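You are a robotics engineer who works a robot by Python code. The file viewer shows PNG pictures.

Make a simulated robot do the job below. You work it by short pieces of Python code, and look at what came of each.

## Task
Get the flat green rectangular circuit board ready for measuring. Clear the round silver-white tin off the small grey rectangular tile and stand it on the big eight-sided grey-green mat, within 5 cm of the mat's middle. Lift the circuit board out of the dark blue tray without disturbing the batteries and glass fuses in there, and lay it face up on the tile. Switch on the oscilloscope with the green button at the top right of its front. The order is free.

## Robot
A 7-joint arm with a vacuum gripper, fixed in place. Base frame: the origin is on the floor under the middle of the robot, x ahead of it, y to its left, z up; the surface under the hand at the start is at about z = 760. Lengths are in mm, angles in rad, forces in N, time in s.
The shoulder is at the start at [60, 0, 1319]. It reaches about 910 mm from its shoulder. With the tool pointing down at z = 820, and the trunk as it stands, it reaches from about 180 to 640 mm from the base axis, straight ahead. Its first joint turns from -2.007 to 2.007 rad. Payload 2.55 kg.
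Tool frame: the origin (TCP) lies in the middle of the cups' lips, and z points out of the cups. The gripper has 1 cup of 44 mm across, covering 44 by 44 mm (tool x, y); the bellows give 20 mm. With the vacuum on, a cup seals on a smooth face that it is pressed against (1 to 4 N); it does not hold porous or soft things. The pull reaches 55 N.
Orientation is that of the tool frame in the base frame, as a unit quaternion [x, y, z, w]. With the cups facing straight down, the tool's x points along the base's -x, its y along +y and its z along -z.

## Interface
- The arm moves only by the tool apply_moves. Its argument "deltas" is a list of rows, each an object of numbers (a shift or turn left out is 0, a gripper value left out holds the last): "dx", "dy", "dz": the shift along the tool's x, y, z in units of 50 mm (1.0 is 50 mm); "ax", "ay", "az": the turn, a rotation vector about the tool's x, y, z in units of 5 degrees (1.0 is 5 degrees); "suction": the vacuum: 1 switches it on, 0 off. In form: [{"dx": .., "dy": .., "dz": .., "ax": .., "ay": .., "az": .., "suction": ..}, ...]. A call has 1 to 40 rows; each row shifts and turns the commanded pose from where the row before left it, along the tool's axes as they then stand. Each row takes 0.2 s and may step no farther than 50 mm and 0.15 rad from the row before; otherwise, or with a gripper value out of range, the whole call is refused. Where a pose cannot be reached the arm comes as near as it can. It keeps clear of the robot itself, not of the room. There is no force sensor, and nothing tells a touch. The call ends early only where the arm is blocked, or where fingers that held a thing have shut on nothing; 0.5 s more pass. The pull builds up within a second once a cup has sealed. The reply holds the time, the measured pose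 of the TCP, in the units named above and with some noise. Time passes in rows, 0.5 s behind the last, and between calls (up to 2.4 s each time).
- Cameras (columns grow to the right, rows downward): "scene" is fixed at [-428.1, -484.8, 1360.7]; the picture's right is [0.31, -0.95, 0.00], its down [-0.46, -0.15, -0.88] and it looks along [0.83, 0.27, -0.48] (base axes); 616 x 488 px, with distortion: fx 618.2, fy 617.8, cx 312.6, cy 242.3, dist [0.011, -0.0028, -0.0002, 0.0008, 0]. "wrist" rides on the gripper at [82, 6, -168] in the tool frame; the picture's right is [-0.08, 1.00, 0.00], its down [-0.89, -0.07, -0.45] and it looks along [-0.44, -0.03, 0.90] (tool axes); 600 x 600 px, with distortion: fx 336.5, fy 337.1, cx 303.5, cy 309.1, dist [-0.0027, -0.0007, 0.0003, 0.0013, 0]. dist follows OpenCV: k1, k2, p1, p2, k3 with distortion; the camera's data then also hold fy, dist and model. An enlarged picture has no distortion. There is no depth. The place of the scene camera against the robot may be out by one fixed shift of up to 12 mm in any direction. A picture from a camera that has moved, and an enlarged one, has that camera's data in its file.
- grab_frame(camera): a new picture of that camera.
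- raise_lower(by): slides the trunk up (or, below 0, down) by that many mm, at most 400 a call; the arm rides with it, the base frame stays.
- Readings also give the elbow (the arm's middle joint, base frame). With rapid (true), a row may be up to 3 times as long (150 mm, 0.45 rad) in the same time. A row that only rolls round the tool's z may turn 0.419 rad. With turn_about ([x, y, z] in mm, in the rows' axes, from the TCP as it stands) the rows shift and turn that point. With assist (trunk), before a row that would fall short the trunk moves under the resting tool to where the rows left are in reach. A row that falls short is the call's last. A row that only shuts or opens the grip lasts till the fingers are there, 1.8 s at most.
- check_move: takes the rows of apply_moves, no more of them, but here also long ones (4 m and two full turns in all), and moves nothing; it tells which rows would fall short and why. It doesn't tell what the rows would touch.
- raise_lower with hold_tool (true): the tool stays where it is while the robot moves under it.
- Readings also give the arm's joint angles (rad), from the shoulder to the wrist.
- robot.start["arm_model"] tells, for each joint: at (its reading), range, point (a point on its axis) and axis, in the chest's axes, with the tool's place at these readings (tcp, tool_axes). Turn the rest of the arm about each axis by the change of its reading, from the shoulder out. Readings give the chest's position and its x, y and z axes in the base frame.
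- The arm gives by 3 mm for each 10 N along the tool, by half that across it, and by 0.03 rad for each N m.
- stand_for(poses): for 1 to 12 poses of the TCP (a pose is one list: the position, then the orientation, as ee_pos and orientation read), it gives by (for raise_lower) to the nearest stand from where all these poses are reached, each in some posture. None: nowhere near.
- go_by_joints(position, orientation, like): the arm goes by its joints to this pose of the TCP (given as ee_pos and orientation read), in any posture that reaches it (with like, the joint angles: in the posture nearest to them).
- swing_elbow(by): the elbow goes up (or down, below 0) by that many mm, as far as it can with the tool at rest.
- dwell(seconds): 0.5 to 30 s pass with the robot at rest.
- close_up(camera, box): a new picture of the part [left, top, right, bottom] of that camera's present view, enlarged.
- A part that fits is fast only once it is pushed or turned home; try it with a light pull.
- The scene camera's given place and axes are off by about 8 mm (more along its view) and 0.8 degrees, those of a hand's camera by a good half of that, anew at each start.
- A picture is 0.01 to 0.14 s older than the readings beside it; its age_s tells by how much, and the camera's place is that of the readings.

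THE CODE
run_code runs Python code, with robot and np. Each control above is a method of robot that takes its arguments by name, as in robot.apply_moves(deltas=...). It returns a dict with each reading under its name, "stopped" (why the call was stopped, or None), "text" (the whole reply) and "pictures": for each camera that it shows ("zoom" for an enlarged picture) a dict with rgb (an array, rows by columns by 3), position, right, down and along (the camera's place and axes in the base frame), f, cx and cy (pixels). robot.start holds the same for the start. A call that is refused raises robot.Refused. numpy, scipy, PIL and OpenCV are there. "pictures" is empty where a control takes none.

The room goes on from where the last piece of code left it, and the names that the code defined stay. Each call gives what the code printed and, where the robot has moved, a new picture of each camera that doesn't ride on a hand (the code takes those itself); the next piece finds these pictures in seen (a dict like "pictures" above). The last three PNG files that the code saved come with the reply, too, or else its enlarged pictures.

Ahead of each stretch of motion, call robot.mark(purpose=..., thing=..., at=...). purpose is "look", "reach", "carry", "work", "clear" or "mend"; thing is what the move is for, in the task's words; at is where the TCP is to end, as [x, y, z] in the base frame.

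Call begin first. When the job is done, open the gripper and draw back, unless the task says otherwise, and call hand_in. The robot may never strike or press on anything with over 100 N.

Request:
begin()

```text
The code runs in /workdir/runs/start0.
time: 0.0
ee_pos: [84.9, -388.4, 1108.8]
orientation: [0.0, 1.0, 0.0, 0.0]
joint angles: [1.503, 0.419, -0.054, 2.056, 0.0, 0.721, -1.503]
elbow: [67.5, -152.9, 1596.1]
trunk travel left (down, up): [-871.0, 119.0]
chest position: [-0.2, -0.7, 1318.5]
chest axes: [[1.0, 0.0002, 0.0006], [-0.0002, 1.0, 0.0004], [-0.0006, -0.0004, 1.0]]
at 0 s; pictures: scene
```

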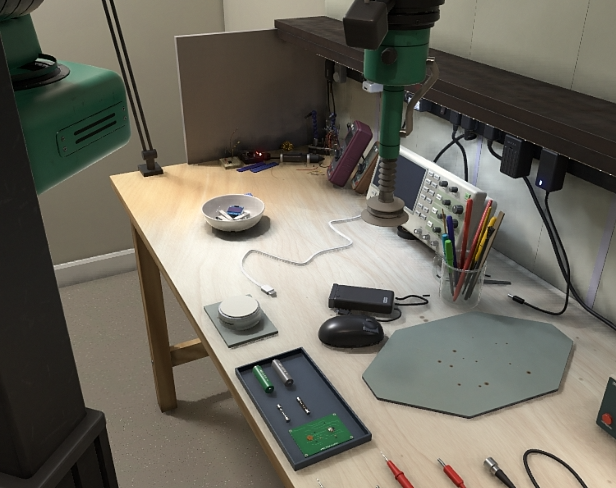

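```python
from PIL import Image
import cv2
print(robot.start.keys())
for k,v in robot.start.items():
    if k!='pictures': print(k,v)
p=robot.start['pictures']['scene']
print({k:v for k,v in p.items() if k!='rgb'})
w=robot.grab_frame(camera='wrist')
print(w['text'])
print({k:v for k,v in w['pictures']['wrist'].items() if k!='rgb'})
Image.fromarray(w['pictures']['wrist']['rgb']).save('w0.png')
Image.fromarray(p['rgb']).resize((1232,976),Image.LANCZOS).save('s0.png')
```

```text
dict_keys(['stopped', 'text', 'time', 'ee_pos', 'orientation', 'joint angles', 'elbow', 'trunk travel left (down, up)', 'chest position', 'chest axes', 'pictures', 'arm_model'])
stopped None
text time: 0.0
ee_pos: [84.9, -388.4, 1108.8]
orientation: [0.0, 1.0, 0.0, 0.0]
joint angles: [1.503, 0.419, -0.054, 2.056, 0.0, 0.721, -1.503]
elbow: [67.5, -152.9, 1596.1]
trunk travel left (down, up): [-871.0, 119.0]
chest position: [-0.2, -0.7, 1318.5]
chest axes: [[1.0, 0.0002, 0.0006], [-0.0002, 1.0, 0.0004], [-0.0006, -0.0004, 1.0]]
time 0.0
ee_pos [84.9, -388.4, 1108.8]
orientation [0.0, 1.0, 0.0, 0.0]
joint angles [1.503, 0.419, -0.054, 2.056, 0.0, 0.721, -1.503]
elbow [67.5, -152.9, 1596.1]
trunk travel left (down, up) [-871.0, 119.0]
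chest position [-0.2, -0.7, 1318.5]
chest axes [[1.0, 0.0002, 0.0006], [-0.0002, 1.0, 0.0004], [-0.0006, -0.0004, 1.0]]
arm_model {'at': [1.5029, 0.41905, -0.05358, 2.05547, -0.00017, 0.72065, -1.5029], 'range': [[-1.95477, 1.95477], [-0.31416, 2.70526], [-0.45379, 1.65806], [0.03491, 2.56563], [-2.86234, 2.86234], [-2.00713, 0.95993], [-3.00197, 3.00197]], 'point': [[60.7, 0.5, -99.8], [60.8, 0.6, 0.2], [65.2, -63.1, 143.5], [71.4, -152.2, 277.3], [77.7, -245.7, 224.9], [87.2, -387.4, 63.4], [87.1, -387.4, -6.6]], 'axis': [[-0.0006, -0.0004, -1.0], [0.9977, 0.0678, -0.0006], [0.9977, 0.0678, -0.0006], [0.9977, 0.0678, -0.0006], [0.0443, -0.6587, -0.7511], [0.9977, 0.068, -0.0008], [-0.0008, -0.0005, -1.0]], 'slides': [False, False, False, False, False, False, False], 'tcp': [87.0, -387.5, -209.6], 'tool_axes': [[-1.0, -0.0001, 0.0008], [-0.0001, 1.0, -0.0005], [-0.0008, -0.0005, -1.0]]}
{'position': array([-428.1, -484.8, 1360.7]), 'right': array([ 0.306, -0.952,  0.   ]), 'down': array([-0.4608, -0.1481, -0.8751]), 'along': array([ 0.8331,  0.2678, -0.484 ]), 'f': 618.2, 'cx': 312.6, 'cy': 242.3, 'fy': 617.8, 'dist': array([ 0.011 , -0.0028, -0.0002,  0.0008,  0.    ]), 'model': 'radial', 'age_s': 0.085}
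taken
{'position': array([   2.5, -380.9, 1278.2]), 'right': array([0.0796, 0.9968, 0.0012]), 'down': array([ 0.8927, -0.0719,  0.445 ]), 'along': array([ 0.4436, -0.0343, -0.8956]), 'f': 336.5, 'cx': 303.5, 'cy': 309.1, 'fy': 337.1, 'dist': array([-0.0027, -0.0007,  0.0003,  0.0013,  0.    ]), 'model': 'radial', 'age_s': 0.094}
at 0 s; pictures: w0.png, s0.png
```

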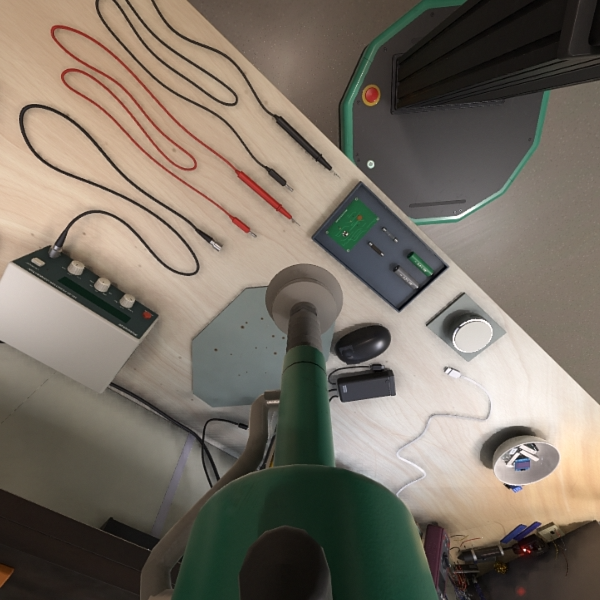

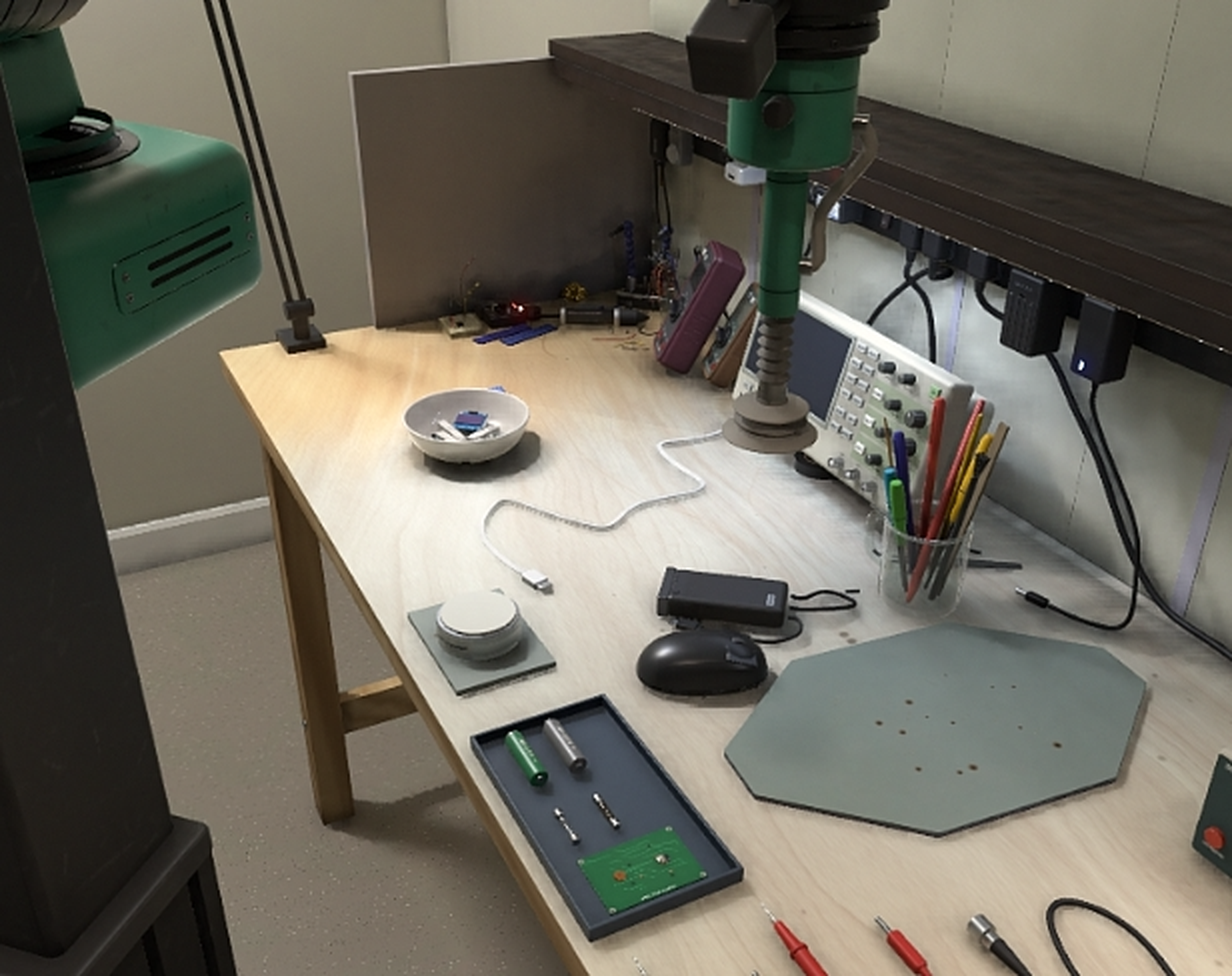

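```python
def zoom(cam,box,name=None):
    r=robot.close_up(camera=cam,box=box)
    p=r['pictures']['zoom']
    if name: Image.fromarray(p['rgb']).save(name)
    print(p['rgb'].shape,{k:v for k,v in p.items() if k!='rgb'})
    return p
S0=robot.start['pictures']['scene']; W0=w['pictures']['wrist']
zs_b=zoom('scene',[270,390,380,480],'a.png')
zs_t=zoom('scene',[190,270,290,360],'b.png')
zs_o=zoom('scene',[400,150,510,260],'c.png')
```

```text
(488, 616, 3) {'position': array([-428.1, -484.8, 1360.7]), 'right': array([ 0.306, -0.952,  0.   ]), 'down': array([-0.4608, -0.1481, -0.8751]), 'along': array([ 0.8331,  0.2678, -0.484 ]), 'f': 3353.6, 'cx': 241.0, 'cy': -801.1, 'age_s': 0.085}
(488, 616, 3) {'position': array([-428.1, -484.8, 1360.7]), 'right': array([ 0.306, -0.952,  0.   ]), 'down': array([-0.4608, -0.1481, -0.8751]), 'along': array([ 0.8331,  0.2678, -0.484 ]), 'f': 3347.5, 'cx': 701.1, 'cy': -150.1, 'age_s': 0.085}
(488, 616, 3) {'position': array([-428.1, -484.8, 1360.7]), 'right': array([ 0.306, -0.952,  0.   ]), 'down': array([-0.4608, -0.1481, -0.8751]), 'along': array([ 0.8331,  0.2678, -0.484 ]), 'f': 2741.4, 'cx': -322.6, 'cy': 409.0, 'age_s': 0.085}
at 0 s; pictures: a.png, b.png, c.png
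```

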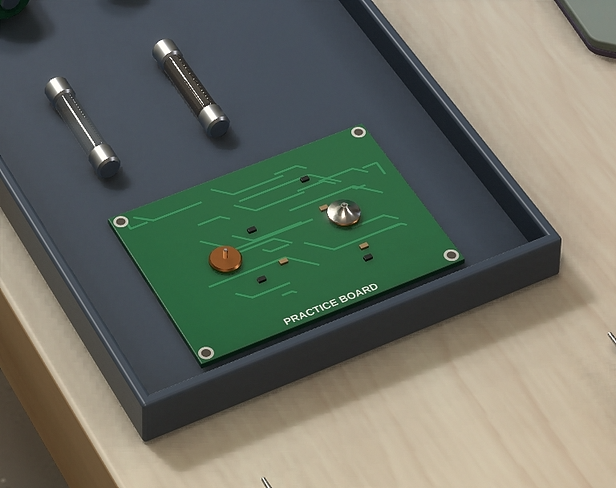

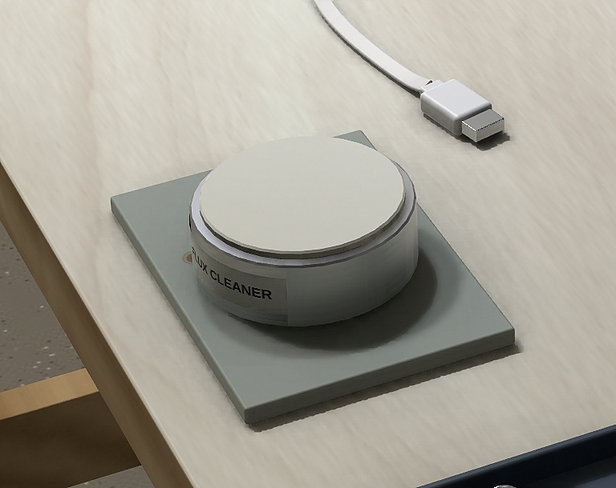

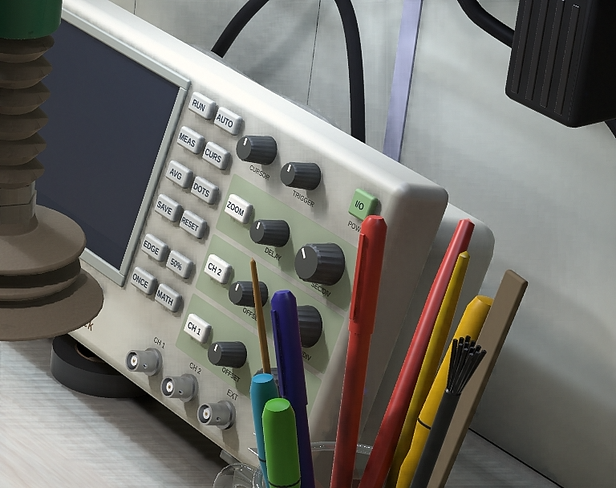

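```python
zw_b=zoom('wrist',[305,175,405,275],'a.png')
zw_t=zoom('wrist',[415,280,515,380],'b.png')
zw_m=zoom('wrist',[180,260,350,430],'c.png')
```

```text
(600, 600, 3) {'position': array([   2.5, -380.9, 1278.2]), 'right': array([0.0796, 0.9968, 0.0012]), 'down': array([ 0.8927, -0.0719,  0.445 ]), 'along': array([ 0.4436, -0.0343, -0.8956]), 'f': 2018.3, 'cx': -8.6, 'cy': 803.7, 'age_s': 0.094}
(600, 600, 3) {'position': array([   2.5, -380.9, 1278.2]), 'right': array([0.0796, 0.9968, 0.0012]), 'down': array([ 0.8927, -0.0719,  0.445 ]), 'along': array([ 0.4436, -0.0343, -0.8956]), 'f': 2020.0, 'cx': -668.5, 'cy': 174.9, 'age_s': 0.094}
(600, 600, 3) {'position': array([   2.5, -380.9, 1278.2]), 'right': array([0.0796, 0.9968, 0.0012]), 'down': array([ 0.8927, -0.0719,  0.445 ]), 'along': array([ 0.4436, -0.0343, -0.8956]), 'f': 1185.6, 'cx': 436.1, 'cy': 173.6, 'age_s': 0.094}
at 0 s; pictures: a.png, b.png, c.png
```

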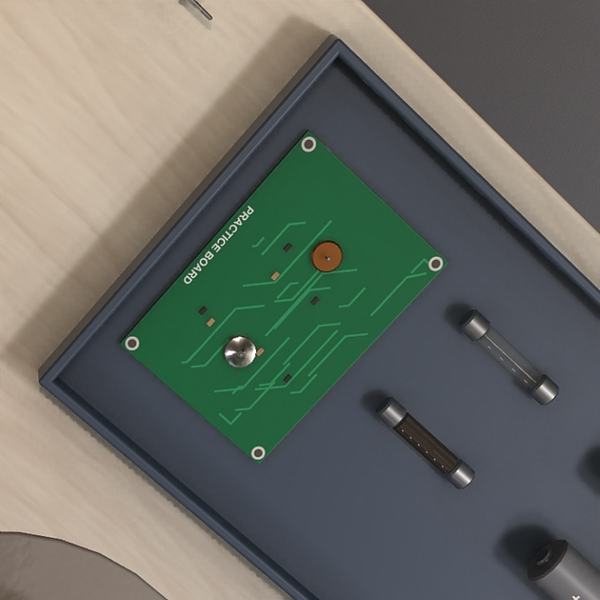

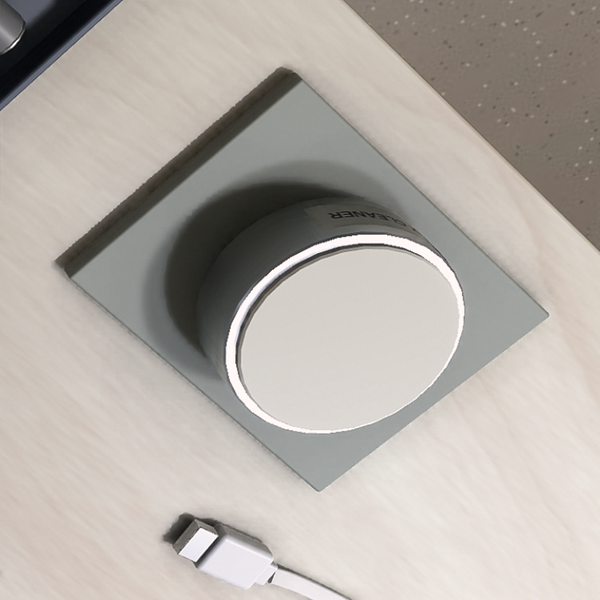

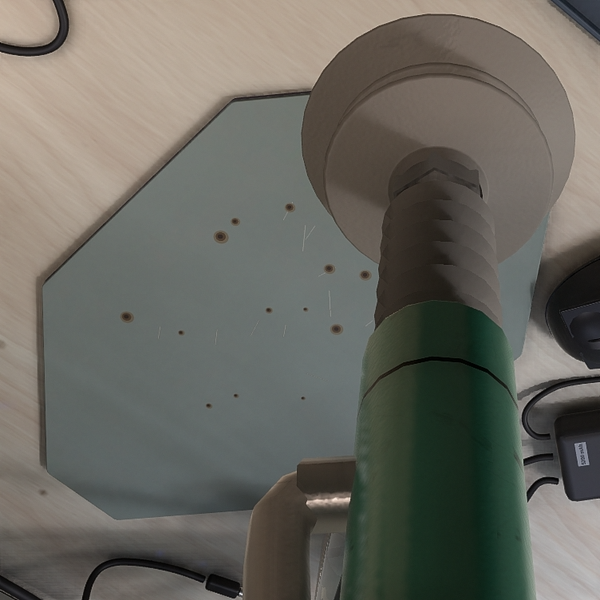

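```python
def ray(p,u,v):
    if 'dist' in p and p.get('dist') is not None:
        K=np.array([[p['f'],0,p['cx']],[0,p.get('fy',p['f']),p['cy']],[0,0,1]])
        x,y=cv2.undistortPoints(np.array([[[u,v]]],float),K,np.array(p['dist'],float))[0,0]
    else:
        x=(u-p['cx'])/p['f']; y=(v-p['cy'])/p['f']
    d=np.array(p['along'])+x*np.array(p['right'])+y*np.array(p['down'])
    return np.array(p['position'],float),d/np.linalg.norm(d)
def onz(p,u,v,z):
    o,d=ray(p,u,v); return o+d*(z-o[2])/d[2]
def tri(*obs):
    A=np.zeros((3,3));b=np.zeros(3);rs=[]
    for p,u,v in obs:
        o,d=ray(p,u,v);M=np.eye(3)-np.outer(d,d);A+=M;b+=M@o;rs.append((o,M))
    X=np.linalg.solve(A,b)
    return X,[round(float(np.linalg.norm(M@(X-o))),1) for o,M in rs]
def proj(p,X):
    d=np.array(X,float)-p['position']
    x=d@p['right']/(d@p['along']);y=d@p['down']/(d@p['along'])
    if p.get('dist') is not None:
        k1,k2,p1,p2,k3=p['dist'];r2=x*x+y*y;s=1+k1*r2+k2*r2*r2
        x,y=x*s+2*p1*x*y+p2*(r2+2*x*x),y*s+p1*(r2+2*y*y)+2*p2*x*y
    return np.array([p['cx']+p['f']*x,p['cy']+p.get('fy',p['f'])*y])
np.set_printoptions(precision=1,suppress=True)
pairs={'h1':((zs_b,205.5,353),(zw_b,308.5,144.5)),'h2':((zs_b,120.5,221.5),(zw_b,435.5,264)),'h3':((zs_b,358,132),(zw_b,258,453)),'h4':((zs_b,451,255),(zw_b,132.5,343.5)),
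'cu':((zs_b,225,258),(zw_b,327,256)),'sold':((zs_b,344,212),(zw_b,240,351)),
't1':((zs_t,246,411),(zw_t,299,77)),'t2':((zs_t,111,198),(zw_t,549,315)),'t3':((zs_t,361,130),(zw_t,319,491)),'t4':((zs_t,515,330),(zw_t,72,277)),
'lid':((zs_t,303,193),(zw_t,349,339)),
'tray1':((zs_b,143,401),(zw_b,336,38)),'tray2':((zs_b,560,237),(zw_b,41,382))}
for k,(a,b) in pairs.items():
    print(k,*tri(a,b),onz(*a,765),onz(*b,765))
zs_m=zoom('scene',[355,290,585,440],'a.png')
```

```text
h1 [  84.6 -309.9  760.8] [1.5, 1.5] [  81.2 -312.6  765. ] [  83.6 -309.   765. ]
h2 [ 116.1 -278.2  761.1] [1.4, 1.4] [ 112.7 -281.   765. ] [ 115.  -277.6  765. ]
h3 [ 161.9 -323.9  760.6] [1.4, 1.4] [ 157.8 -326.5  765. ] [ 160.2 -322.9  765. ]
h4 [ 130.4 -355.6  760.3] [1.6, 1.6] [ 126.5 -358.1  765. ] [ 128.9 -354.2  765. ]
cu [ 111.7 -305.7  762.2] [1.5, 1.5] [ 109.4 -308.1  765. ] [ 110.9 -304.7  765. ]
sold [ 134.1 -328.2  762.2] [1.6, 1.6] [ 131.7 -330.5  765. ] [ 133. -327.  765.]
t1 [ 248.8 -131.   763.2] [0.9, 0.9] [ 246.5 -133.1  765. ] [ 248.  -130.8  765. ]
t2 [332.3 -47.1 763.1] [0.8, 0.8] [329.5 -49.5 765. ] [331.3 -47.4 765. ]
t3 [ 390.3 -106.5  763.6] [0.9, 0.9] [ 388.1 -108.4  765. ] [ 389.4 -106.2  765. ]
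t4 [ 308.9 -188.8  761.9] [1.6, 1.6] [ 304.9 -192.1  765. ] [ 307.1 -188.3  765. ]
lid [ 319.2 -119.   789. ] [1.1, 1.1] [ 350.1 -104.9  765. ] [ 334.9 -104.9  765. ]
tray1 [  59.2 -304.2  770.6] [1.2, 1.2] [  64.  -303.7  765. ] [  59.7 -302.2  765. ]
tray2 [ 136.7 -379.9  767.6] [1.7, 1.7] [ 139.7 -381.1  765. ] [ 137.  -378.2  765. ]
(488, 616, 3) {'position': array([-428.1, -484.8, 1360.7]), 'right': array([ 0.3, -1. ,  0. ]), 'down': array([-0.5, -0.1, -0.9]), 'along': array([ 0.8,  0.3, -0.5]), 'f': 1660.9, 'cx': -113.7, 'cy': -85.8, 'age_s': 0.085}
at 0 s; pictures: a.png
```

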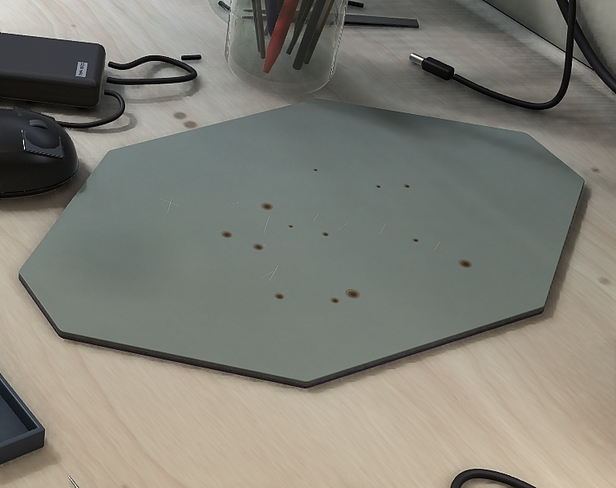

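```python
mp={'s1':((465,264),(126.5,317)),'s2':((352,294),(220.5,237)),'s3':((279,296.5),(290,207.5)),'s4':((267,206.5),(336,329)),'s5':((407,186),(208.5,405.5)),'s6':((315.5,170),(303,398)),'c':((307,384),(235,100)),'c2':((543,308),(43,286))}
for k,(a,b) in mp.items():
    print(k,*tri((zs_m,*a),(zw_m,*b)))
cs=[(19,273),(62,333),(307,384),(543,308),(584,180),(526,133),(314,98),(109,151)]
M=np.array([onz(zs_m,*c,760) for c in cs]);print(M,M.mean(0))
z1=zoom('scene',[340,110,520,290],'a.png')
z2=zoom('scene',[440,175,500,235],'b.png')
z3=zoom('wrist',[180,380,480,600],'c.png')
```

```text
s1 [ 331.3 -569.6  757.6] [1.2, 1.2]
s2 [ 287.3 -512.8  758.4] [1.2, 1.2]
s3 [ 273.5 -476.   758.4] [1.4, 1.4]
s4 [ 346.7 -461.5  758.7] [1.3, 1.3]
s5 [ 391.3 -536.4  757.8] [1.3, 1.3]
s6 [ 390.2 -484.6  758. ] [1.3, 1.3]
c [ 215.  -495.4  756.6] [2.2, 2.2]
c2 [ 310.5 -609.6  755.4] [1.1, 1.1]
[[ 248.4 -342.2  760. ]
 [ 210.6 -374.2  760. ]
 [ 212.6 -497.3  760. ]
 [ 305.8 -609.7  760. ]
 [ 426.6 -634.8  760. ]
 [ 464.3 -603.5  760. ]
 [ 462.2 -478.3  760. ]
 [ 369.6 -367.3  760. ]] [ 337.5 -488.4  760. ]
(488, 616, 3) {'position': array([-428.1, -484.8, 1360.7]), 'right': array([ 0.3, -1. ,  0. ]), 'down': array([-0.5, -0.1, -0.9]), 'along': array([ 0.8,  0.3, -0.5]), 'f': 1675.2, 'cx': -9.6, 'cy': 358.4, 'age_s': 0.085}
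(488, 616, 3) {'position': array([-428.1, -484.8, 1360.7]), 'right': array([ 0.3, -1. ,  0. ]), 'down': array([-0.5, -0.1, -0.9]), 'along': array([ 0.8,  0.3, -0.5]), 'f': 5025.8, 'cx': -969.9, 'cy': 546.8, 'age_s': 0.085}
(600, 600, 3) {'position': array([   2.5, -380.9, 1278.2]), 'right': array([0.1, 1. , 0. ]), 'down': array([ 0.9, -0.1,  0.4]), 'along': array([ 0.4, -0. , -0.9]), 'f': 671.5, 'cx': 248.0, 'cy': -24.0, 'age_s': 0.094}
at 0 s; pictures: a.png, b.png, c.png
```

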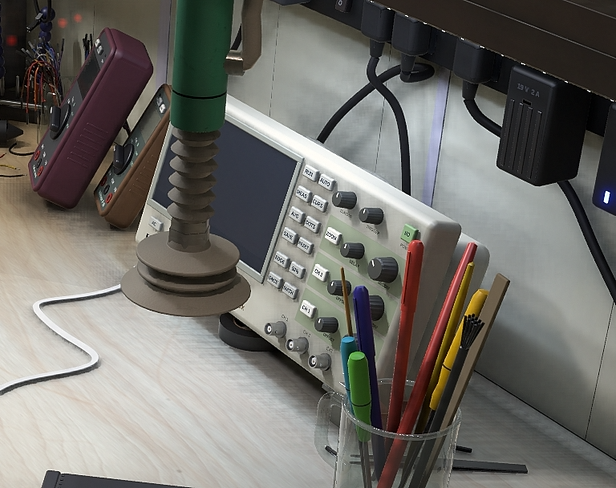

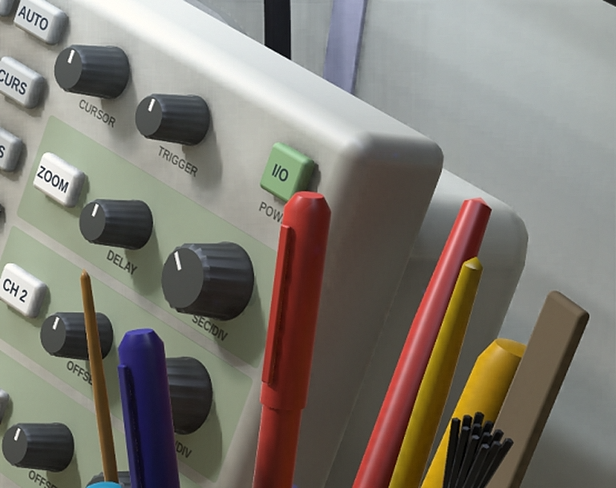

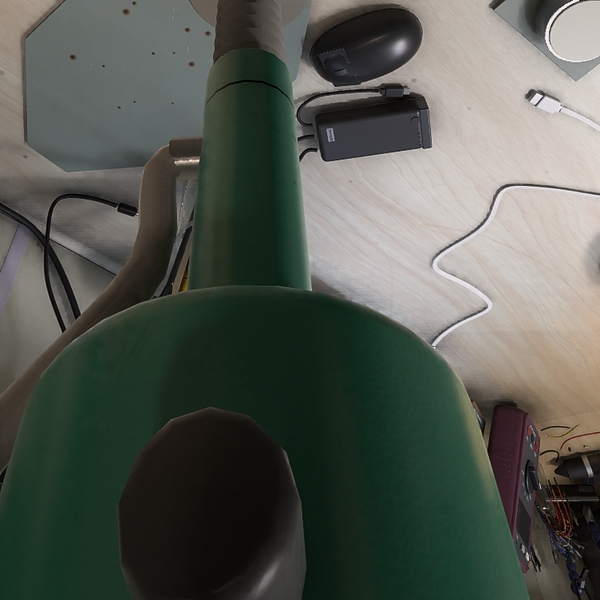

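```python
def uv(X): return np.array([(X[0]-X[1])/2**.5,(X[0]+X[1])/2**.5,X[2]])
def onplane(p,u,v,n,c):
    o,d=ray(p,u,v); n=np.array(n,float); return o+d*(c-o@n)/(d@n)
U=np.array([1,-1,0])/2**.5;V=np.array([1,1,0])/2**.5
for nm,px in dict(edge1=(110,176),edge2=(292,487),panel=(188,163),wall=(560,289),wall2=(610,322),cup=(461,300),foot=(407,235)).items():
    X=onz(S0,*px,756);print(nm,X,uv(X))
vp=uv(onz(S0,188,163,756))[1]
for px in [(176,37),(275,21),(325,17),(277,38)]:
    X=onplane(S0,*px,V,vp);print(px,X,uv(X))
# shelf front edge line
for z in [1000,1020,1040,1060,1080,1100]:
    print(z,uv(onz(S0,275,21,z)),uv(onz(S0,615,135,z)),uv(onz(W0,0,490,z)),uv(onz(W0,140,548,z)))
z1=zoom('scene',[260,0,616,250],'a.png')
z3=zoom('wrist',[0,380,220,600],'c.png')
```

```text
edge1 [784.2 438.1 756. ] [244.7 864.4 756. ]
edge2 [  38.5 -309.2  756. ] [ 245.9 -191.4  756. ]
panel [923.  293.9 756. ] [444.9 860.5 756. ]
wall [ 583.9 -620.4  756. ] [851.5 -25.8 756. ]
wall2 [ 504.9 -695.2  756. ] [ 848.6 -134.5  756. ]
cup [ 495.  -457.3  756. ] [673.3  26.6 756. ]
foot [ 702.  -326.2  756. ] [727.  265.8 756. ]
(176, 37) [ 925.1  291.8 1075.4] [ 447.8  860.5 1075.4]
(275, 21) [1107.8  109.1 1092.5] [ 706.1  860.5 1092.5]
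(325, 17) [1209.3    7.5 1091.7] [ 849.8  860.5 1091.7]
(277, 38) [1110.8  106.1 1050.6] [ 710.4  860.5 1050.6]
1000 [ 935.9 1379.9 1000. ] [ 985.1   38.1 1000. ] [ 819.9 -305.3 1000. ] [ 817.8 -109.2 1000. ]
1020 [ 886.2 1267.6 1020. ] [ 932.7    0.2 1020. ] [ 780.5 -302.6 1020. ] [ 778.5 -120.6 1020. ]
1040 [ 836.5 1155.3 1040. ] [ 880.3  -37.7 1040. ] [ 741.  -299.9 1040. ] [ 739.2 -131.9 1040. ]
1060 [ 786.9 1043.  1060. ] [ 827.9  -75.6 1060. ] [ 701.5 -297.2 1060. ] [ 699.9 -143.3 1060. ]
1080 [ 737.2  930.7 1080. ] [ 775.5 -113.5 1080. ] [ 662.1 -294.5 1080. ] [ 660.6 -154.7 1080. ]
1100 [ 687.5  818.4 1100. ] [ 723.1 -151.4 1100. ] [ 622.6 -291.8 1100. ] [ 621.3 -166.1 1100. ]
(488, 616, 3) {'position': array([-428.1, -484.8, 1360.7]), 'right': array([ 0.3, -1. ,  0. ]), 'down': array([-0.5, -0.1, -0.9]), 'along': array([ 0.8,  0.3, -0.5]), 'f': 1072.9, 'cx': 91.2, 'cy': 432.3, 'age_s': 0.085}
(600, 600, 3) {'position': array([   2.5, -380.9, 1278.2]), 'right': array([0.1, 1. , 0. ]), 'down': array([ 0.9, -0.1,  0.4]), 'along': array([ 0.4, -0. , -0.9]), 'f': 905.3, 'cx': 825.0, 'cy': -188.9, 'age_s': 0.094}
at 0 s; pictures: a.png, c.png
```

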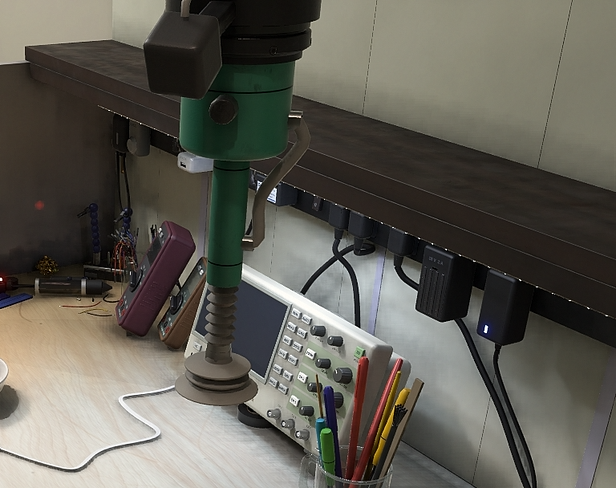

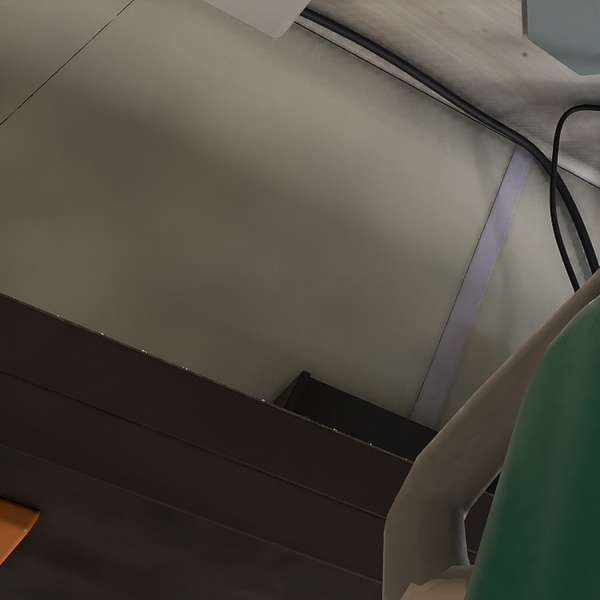

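```python
from scipy.spatial.transform import Rotation as Rot, Slerp
cmd={'p':np.array(robot.start['ee_pos'],float),'R':Rot.from_quat(robot.start['orientation'])}
DOWN=Rot.from_quat([0,1,0,0])
def yawR(deg): return Rot.from_euler('z',deg,degrees=True)*DOWN
def bez(P,n=400):
    from math import comb
    P=np.array(P,float);t=np.linspace(0,1,n)[:,None];m=len(P)-1
    return sum(comb(m,i)*t**i*(1-t)**(m-i)*P[i] for i in range(m+1))
def rounded(P,r):
    P=[np.array(p,float) for p in P];out=[P[0]]
    for i in range(1,len(P)-1):
        a,b,c=P[i-1],P[i],P[i+1];la=np.linalg.norm(b-a);lc=np.linalg.norm(c-b)
        ra=min(r,la*(0.7 if i==1 else .5));rc=min(r,lc*(0.7 if i==len(P)-2 else .5))
        out+=list(bez([b+(a-b)/la*ra,b,b+(c-b)/lc*rc],60))
    out.append(P[-1]);return np.array(out)
def plan(curve,R1=None,vmax=42,acc=14,v0=0,v1=0,rot=(0,1),wmax=0.13):
    curve=np.array(curve,float)
    s=np.r_[0,np.cumsum(np.linalg.norm(np.diff(curve,axis=0),axis=1))];L=s[-1]
    R0=cmd['R'];R1=R0 if R1 is None else R1
    ang=(R0.inv()*R1).magnitude()
    if ang>1e-6: vmax=min(vmax,wmax*L*(rot[1]-rot[0])/ang)
    g=np.linspace(0,L,2001);gm=(g[1:]+g[:-1])/2
    v=np.minimum(vmax,np.minimum(np.sqrt(v0**2+2*acc*gm),np.sqrt(v1**2+2*acc*(L-gm))))
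    t=np.r_[0,np.cumsum(np.diff(g)/v)];n=int(np.ceil(t[-1]))
    ss=np.interp(np.linspace(0,t[-1],n+1)[1:],t,g)
    sl=Slerp([0,1],Rot.concatenate([R0,R1]))
    return [(np.array([np.interp(x,s,curve[:,k]) for k in range(3)]),sl(float(np.clip((x/L-rot[0])/(rot[1]-rot[0]),0,1)))) for x in ss]
def rows_of(poses,suction=None):
    p,R=cmd['p'],cmd['R'];rows=[]
    for i,(q,Q) in enumerate(poses):
        d=R.inv().apply(q-p)/50;a=np.degrees((R.inv()*Q).as_rotvec())/5
        row=dict(zip(['dx','dy','dz','ax','ay','az'],[round(float(x),5) for x in np.r_[d,a]]))
        if suction and i in suction: row['suction']=suction[i]
        rows.append(row);p,R=q,Q
    return rows
def go(poses,suction=None,**kw):
    r=robot.apply_moves(deltas=rows_of(poses,suction),**kw)
    cmd['p'],cmd['R']=poses[-1]
    print(r['text']);print('stopped',r['stopped'],'cmd',cmd['p'],'pics',list(r['pictures']))
    return r
def chk(poses): print(len(poses),robot.check_move(deltas=rows_of(poses))['text'])
P1=plan(bez([cmd['p'],[230,-280,1040],[319,-119,960],[319,-119,850]]))
chk(P1)
print(robot.stand_for(poses=[[319,-119,785,0,1,0,0],[339,-488,780,0,1,0,0],[123,-317,755,0,1,0,0],[319,-119,760,0,1,0,0]])['text'])
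zc=zoom('wrist',[254,254,354,354],'a.png')
```

```text
14 every row is in reach
by: -200.0
(600, 600, 3) {'position': array([   2.5, -380.9, 1278.2]), 'right': array([0.1, 1. , 0. ]), 'down': array([ 0.9, -0.1,  0.4]), 'along': array([ 0.4, -0. , -0.9]), 'f': 2018.3, 'cx': 297.2, 'cy': 330.5, 'age_s': 0.094}
at 0 s; pictures: scene, a.png
```

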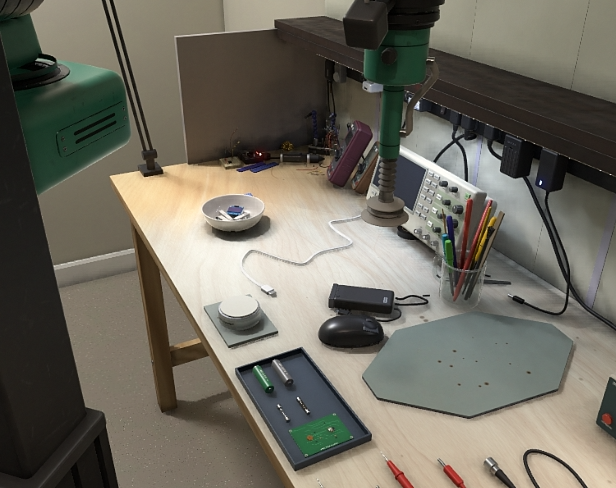

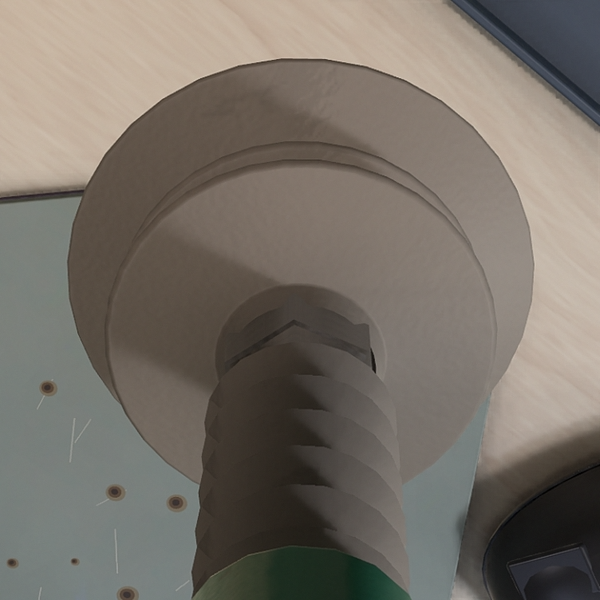

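```python
am=robot.start['arm_model']
def fk(q,dz=0,full=False):
    T=np.eye(4);pts=[]
    for i in range(7):
        a=np.array(am['axis'][i]);a=a/np.linalg.norm(a);p=np.array(am['point'][i])
        pts.append(T[:3,:3]@p+T[:3,3])
        Rm=Rot.from_rotvec(a*(q[i]-am['at'][i])).as_matrix();A=np.eye(4);A[:3,:3]=Rm;A[:3,3]=p-Rm@p;T=T@A
    c=np.array(robot.start['chest position'])+[0,0,dz]
    P=T[:3,:3]@np.array(am['tcp'])+T[:3,3]+c;Rm=T[:3,:3]@np.array(am['tool_axes']).T
    return (P,Rot.from_matrix(Rm),np.array(pts)+c) if full else (P,Rot.from_matrix(Rm))
from scipy.optimize import least_squares
lo,hi=np.array(am['range']).T
def ik(p,R,dz=0,q0=None):
    q0=np.array(am['at'] if q0 is None else q0)
    def f(q):
        P,Q=fk(q,dz);return np.r_[P-p,300*(Q.inv()*R).as_rotvec(),1.0*(q-q0)]
    s=least_squares(f,np.clip(q0,lo+.01,hi-.01),bounds=(lo,hi));return s.x,np.linalg.norm(s.fun[:6])
for u in [660,680,700,720,740]:
    X=onplane(zs_o,361,205,U,u);print(X,uv(X))
def frame(z,x):
    z=np.array(z,float);z/=np.linalg.norm(z);x=np.array(x,float);x-=z*(x@z);x/=np.linalg.norm(x)
    return Rot.from_matrix(np.c_[x,np.cross(z,x),z])
zb=U*np.cos(.3)-np.array([0,0,np.sin(.3)])
Rb=frame(zb,[0,0,-1]);Pb=onplane(zs_o,361,205,U,715)
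T={'tin':([319,-119,785],DOWN),'tinup':([319,-119,880],DOWN),'mat':([339,-488,778],DOWN),'board':([123,-317,752],DOWN),'boardup':([123,-317,850],DOWN),'tile':([319,-119,758],DOWN),'btn':(Pb,Rb),'btnpre':(Pb-120*zb,Rb)}
for k,(p,R) in T.items():
    print(k,robot.stand_for(poses=[list(map(float,np.r_[p,R.as_quat()]))])['text'])
    for dz in [0,-100,-150,-200]:
        q,e=ik(np.array(p,float),R,dz);print('   ',dz,np.round(q,2).tolist(),round(e,1))
print(robot.stand_for(poses=[list(map(float,np.r_[p,R.as_quat()])) for p,R in T.values()])['text'])
```

```text
[ 488.8 -444.5  953.7] [660.   31.3 953.7]
[ 518.4 -443.2  940.6] [680.   53.2 940.6]
[ 548.  -441.9  927.4] [700.   75.  927.4]
[ 577.6 -440.7  914.3] [720.   96.8 914.3]
[ 607.2 -439.4  901.2] [740.  118.7 901.2]
tin by: 0.0
    0 [0.43, 1.1, 0.33, 1.87, -0.0, -0.16, -0.43] 0.0
    -100 [0.43, 0.78, 0.28, 2.13, -0.01, -0.05, -0.42] 0.1
    -150 [0.43, 0.64, 0.21, 2.25, 0.02, 0.05, -0.45] 0.1
    -200 [0.43, 0.46, 0.18, 2.32, 0.0, 0.18, -0.44] 0.0
tinup by: 0.0
    0 [0.43, 0.79, 0.29, 2.12, -0.01, -0.06, -0.42] 0.1
    -100 [0.43, 0.48, 0.19, 2.31, 0.0, 0.16, -0.44] 0.0
    -150 [0.43, 0.34, 0.11, 2.38, 0.0, 0.32, -0.43] 0.0
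    -200 [0.43, 0.21, 0.04, 2.41, 0.0, 0.49, -0.43] 0.0
mat by: -200.0
    0 [1.05, 1.78, -0.16, 0.72, 0.0, 0.81, -1.05] 0.0
    -100 [1.05, 1.41, -0.12, 1.08, 0.0, 0.77, -1.05] 0.0
    -150 [1.05, 1.28, -0.12, 1.17, 0.0, 0.81, -1.05] 0.0
    -200 [1.05, 1.17, -0.13, 1.24, 0.0, 0.87, -1.05] 0.0
board by: 0.0
    0 [1.38, 1.25, 0.25, 1.71, -0.01, -0.07, -1.37] 0.0
    -100 [1.38, 0.92, 0.25, 1.96, 0.06, 0.01, -1.44] 0.0
    -150 [1.38, 0.77, 0.22, 2.06, 0.01, 0.09, -1.38] 0.0
    -200 [1.38, 0.63, 0.17, 2.15, 0.0, 0.19, -1.38] 0.0
boardup by: 0.0
    0 [1.38, 0.93, 0.26, 1.95, 0.07, 0.01, -1.45] 0.0
    -100 [1.38, 0.63, 0.18, 2.15, 0.0, 0.18, -1.38] 0.0
    -150 [1.38, 0.5, 0.12, 2.22, 0.0, 0.3, -1.38] 0.0
    -200 [1.38, 0.37, 0.06, 2.27, 0.0, 0.45, -1.38] 0.0
tile by: 0.0
    0 [0.43, 1.2, 0.32, 1.8, -0.0, -0.18, -0.43] 0.0
    -100 [0.43, 0.86, 0.31, 2.06, -0.01, -0.09, -0.42] 0.0
    -150 [0.43, 0.67, 0.33, 2.15, 0.54, 0.0, -0.97] 0.0
    -200 [0.43, 0.55, 0.21, 2.28, 0.01, 0.11, -0.44] 0.0
btn by: -100.0
    0 [0.67, 1.44, 0.16, 1.33, 0.13, -1.06, -0.03] 0.0
    -100 [0.67, 1.1, 0.2, 1.58, 0.13, -1.02, -0.03] 0.0
    -150 [0.67, 0.96, 0.2, 1.69, 0.14, -0.97, -0.04] 0.0
    -200 [0.67, 0.83, 0.17, 1.77, 0.14, -0.9, -0.05] 0.0
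btnpre by: 0.0
    0 [0.62, 1.12, 0.45, 1.68, 0.16, -1.37, 0.02] 0.0
    -100 [0.62, 0.77, 0.46, 1.92, 0.16, -1.28, 0.0] 0.0
    -150 [0.62, 0.61, 0.43, 2.04, 0.17, -1.2, -0.01] 0.0
    -200 [0.62, 0.46, 0.36, 2.14, 0.17, -1.1, -0.03] 0.0
by: -200.0
at 0 s; pictures: scene
```

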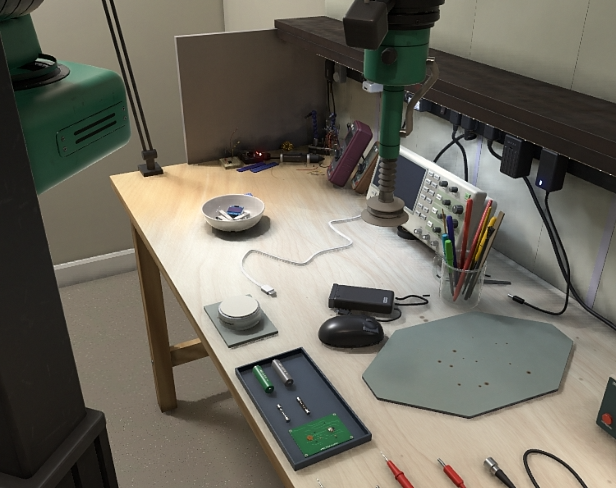

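```python
robot.mark(purpose='reach',thing='round silver-white tin',at=[319,-119,789])
r=robot.raise_lower(by=-200);print(r['text'])
cmd['p']=cmd['p']+[0,0,-200]
W1=robot.grab_frame(camera='wrist')['pictures']['wrist'];Image.fromarray(W1['rgb']).save('w.png')
def zoom(cam,box,name=None):
    p=robot.close_up(camera=cam,box=[int(round(b)) for b in box])['pictures']['zoom']
    if name: Image.fromarray(p['rgb']).save(name)
    return p
def zat(cam,P,X,h,name=None):
    c=proj(P,X);H,Wd=P['rgb'].shape[:2];c=np.clip(c,[h,h],[Wd-h,H-h]);return zoom(cam,[c[0]-h,c[1]-h,c[0]+h,c[1]+h],name)
z1b=zat('wrist',W1,[123,-317,761],55,'a.png')
z1t=zat('wrist',W1,[319,-119,775],70,'b.png')
P1=plan(bez([cmd['p'],[200,-260,909],[319,-119,909],[319,-119,835]]))
chk(P1)
```

```text
time: 3.0
ee_pos: [84.4, -388.7, 910.2]
orientation: [0.0, 1.0, 0.0, 0.001]
joint angles: [1.504, 0.417, -0.052, 2.053, 0.0, 0.724, -1.504]
elbow: [68.7, -149.2, 1398.0]
trunk travel left (down, up): [-671.0, 319.0]
chest position: [-1.3, -0.4, 1118.5]
chest axes: [[1.0, 0.0, 0.0006], [0.0, 1.0, 0.0004], [-0.0006, -0.0004, 1.0]]
13 every row is in reach
at 3 s; pictures: scene, w.png, a.png, b.png
```

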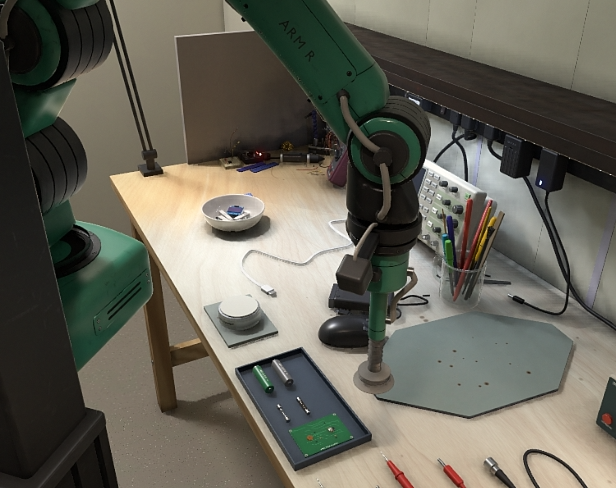

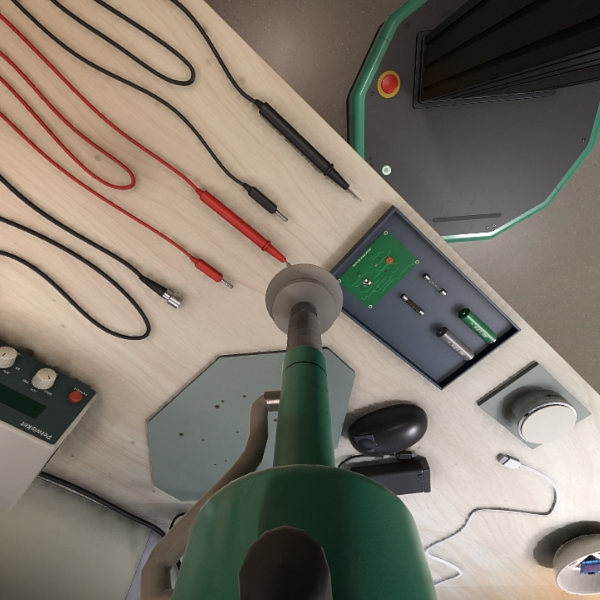

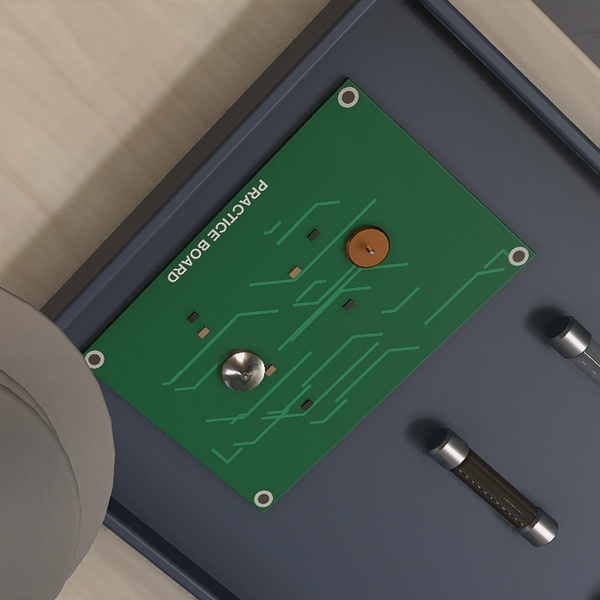

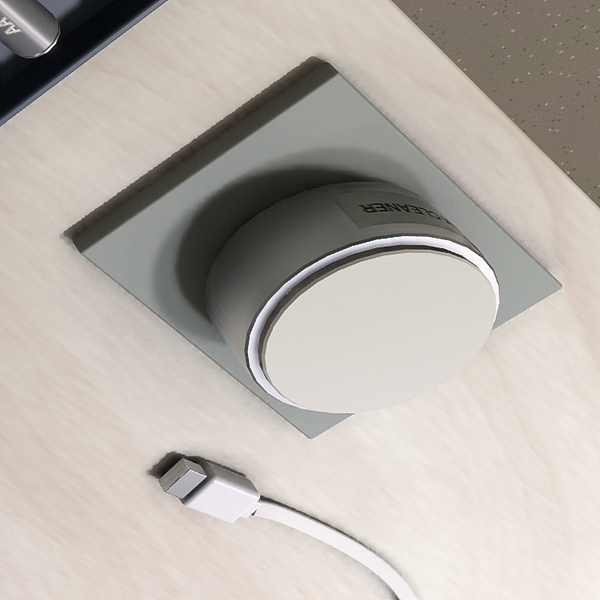

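```python
z1m=zoom('wrist',[140,340,310,510])
r=go(P1)
W2=robot.grab_frame(camera='wrist')['pictures']['wrist'];Image.fromarray(W2['rgb']).save('w.png')
z2t=zat('wrist',W2,[319,-119,765],105,'a.png')
z2b=zat('wrist',W2,[123,-317,761],70,'b.png')
```

```text
time: 6.2
ee_pos: [322.3, -121.0, 834.4]
orientation: [0.0, 1.0, 0.0, 0.0]
joint angles: [0.431, 0.304, 0.147, 2.347, 0.0, 0.346, -0.431]
elbow: [192.4, -61.6, 1395.0]
joints allow a turn about the tool's z of: [3.316, -2.443]
trunk travel left (down, up): [-671.0, 319.0]
chest position: [0.2, 0.7, 1119.7]
chest axes: [[1.0, 0.0, -0.0003], [0.0, 1.0, -0.0006], [0.0003, 0.0006, 1.0]]
stopped None cmd [ 319. -119.  835.] pics []
at 6 s; pictures: scene, w.png, a.png, b.png
```

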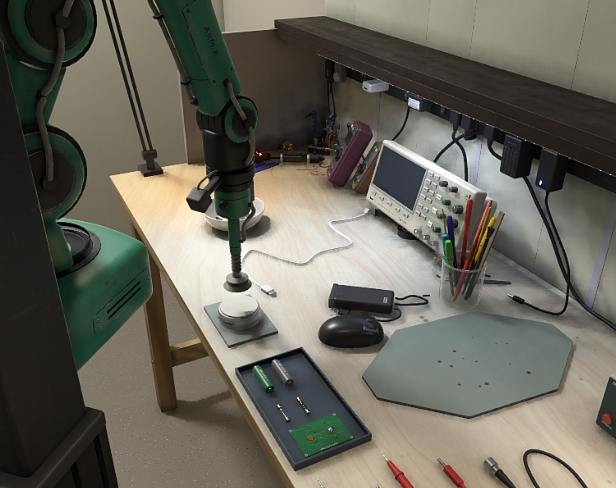

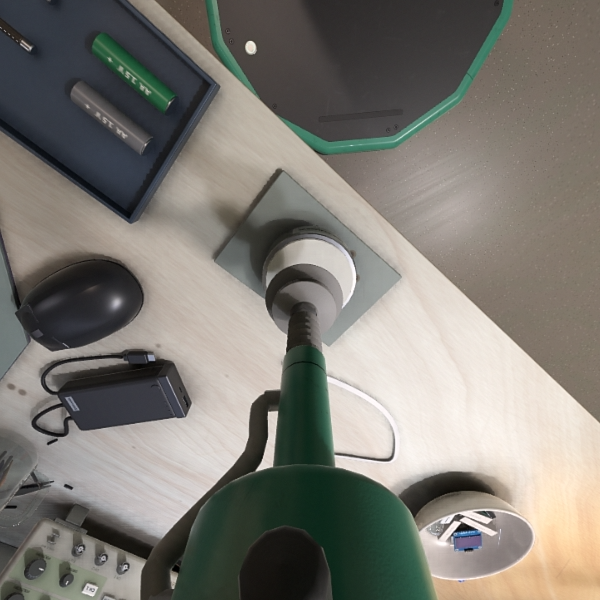

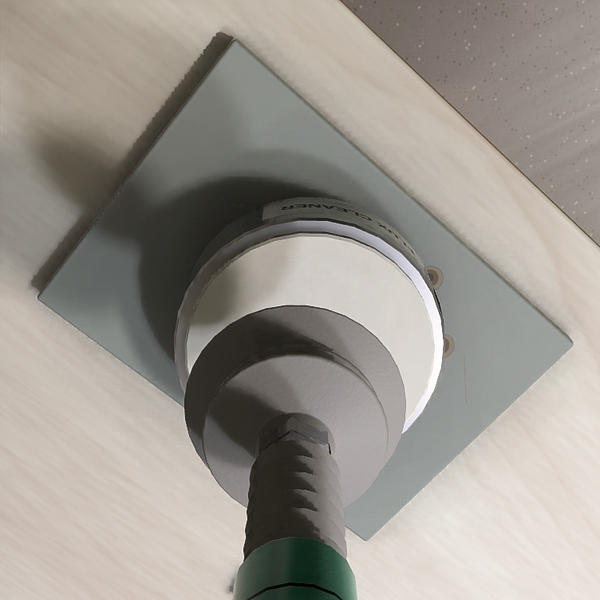

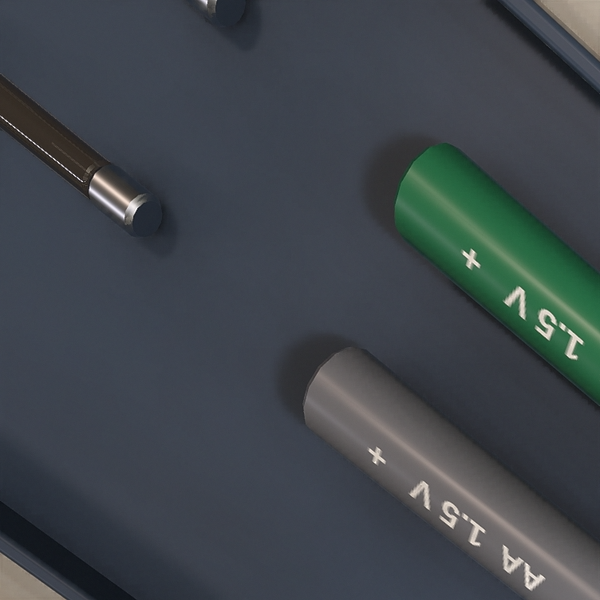

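```python
r2=r
for i in range(3):
    g=robot.grab_frame(camera='wrist');print(g['pictures']['wrist']['position'],np.round(g['pictures']['wrist']['along'],4).tolist(),g.keys())
print(W0['position']-robot.start['ee_pos'],W1['position']-[84.4,-388.7,910.2],W2['position']-r2['ee_pos'])
print(fk(r2['joint angles'],-200)[0],fk(robot.start['joint angles'],0)[0])
S2=seen['scene']
zs2=zoom('scene',[195,255,285,345],'a.png')
zso=zoom('scene',[355,130,505,275],'b.png')
z2o=zoom('wrist',[0,460,140,600],'c.png')
```

```text
[ 239.1 -114.3 1003.5] [0.4448, -0.036, -0.8949] dict_keys(['stopped', 'text', 'taken', 'pictures'])
[ 239.1 -114.3 1003.5] [0.4448, -0.036, -0.8949] dict_keys(['stopped', 'text', 'taken', 'pictures'])
[ 239.1 -114.3 1003.5] [0.4448, -0.036, -0.8949] dict_keys(['stopped', 'text', 'taken', 'pictures'])
[-82.4   7.5 169.4] [-81.3   7.7 166.7] [-83.2   6.7 169.1]
[ 321.3 -120.2  835.2] [  86.8 -388.  1108.9]
at 6 s; pictures: a.png, b.png, c.png
```

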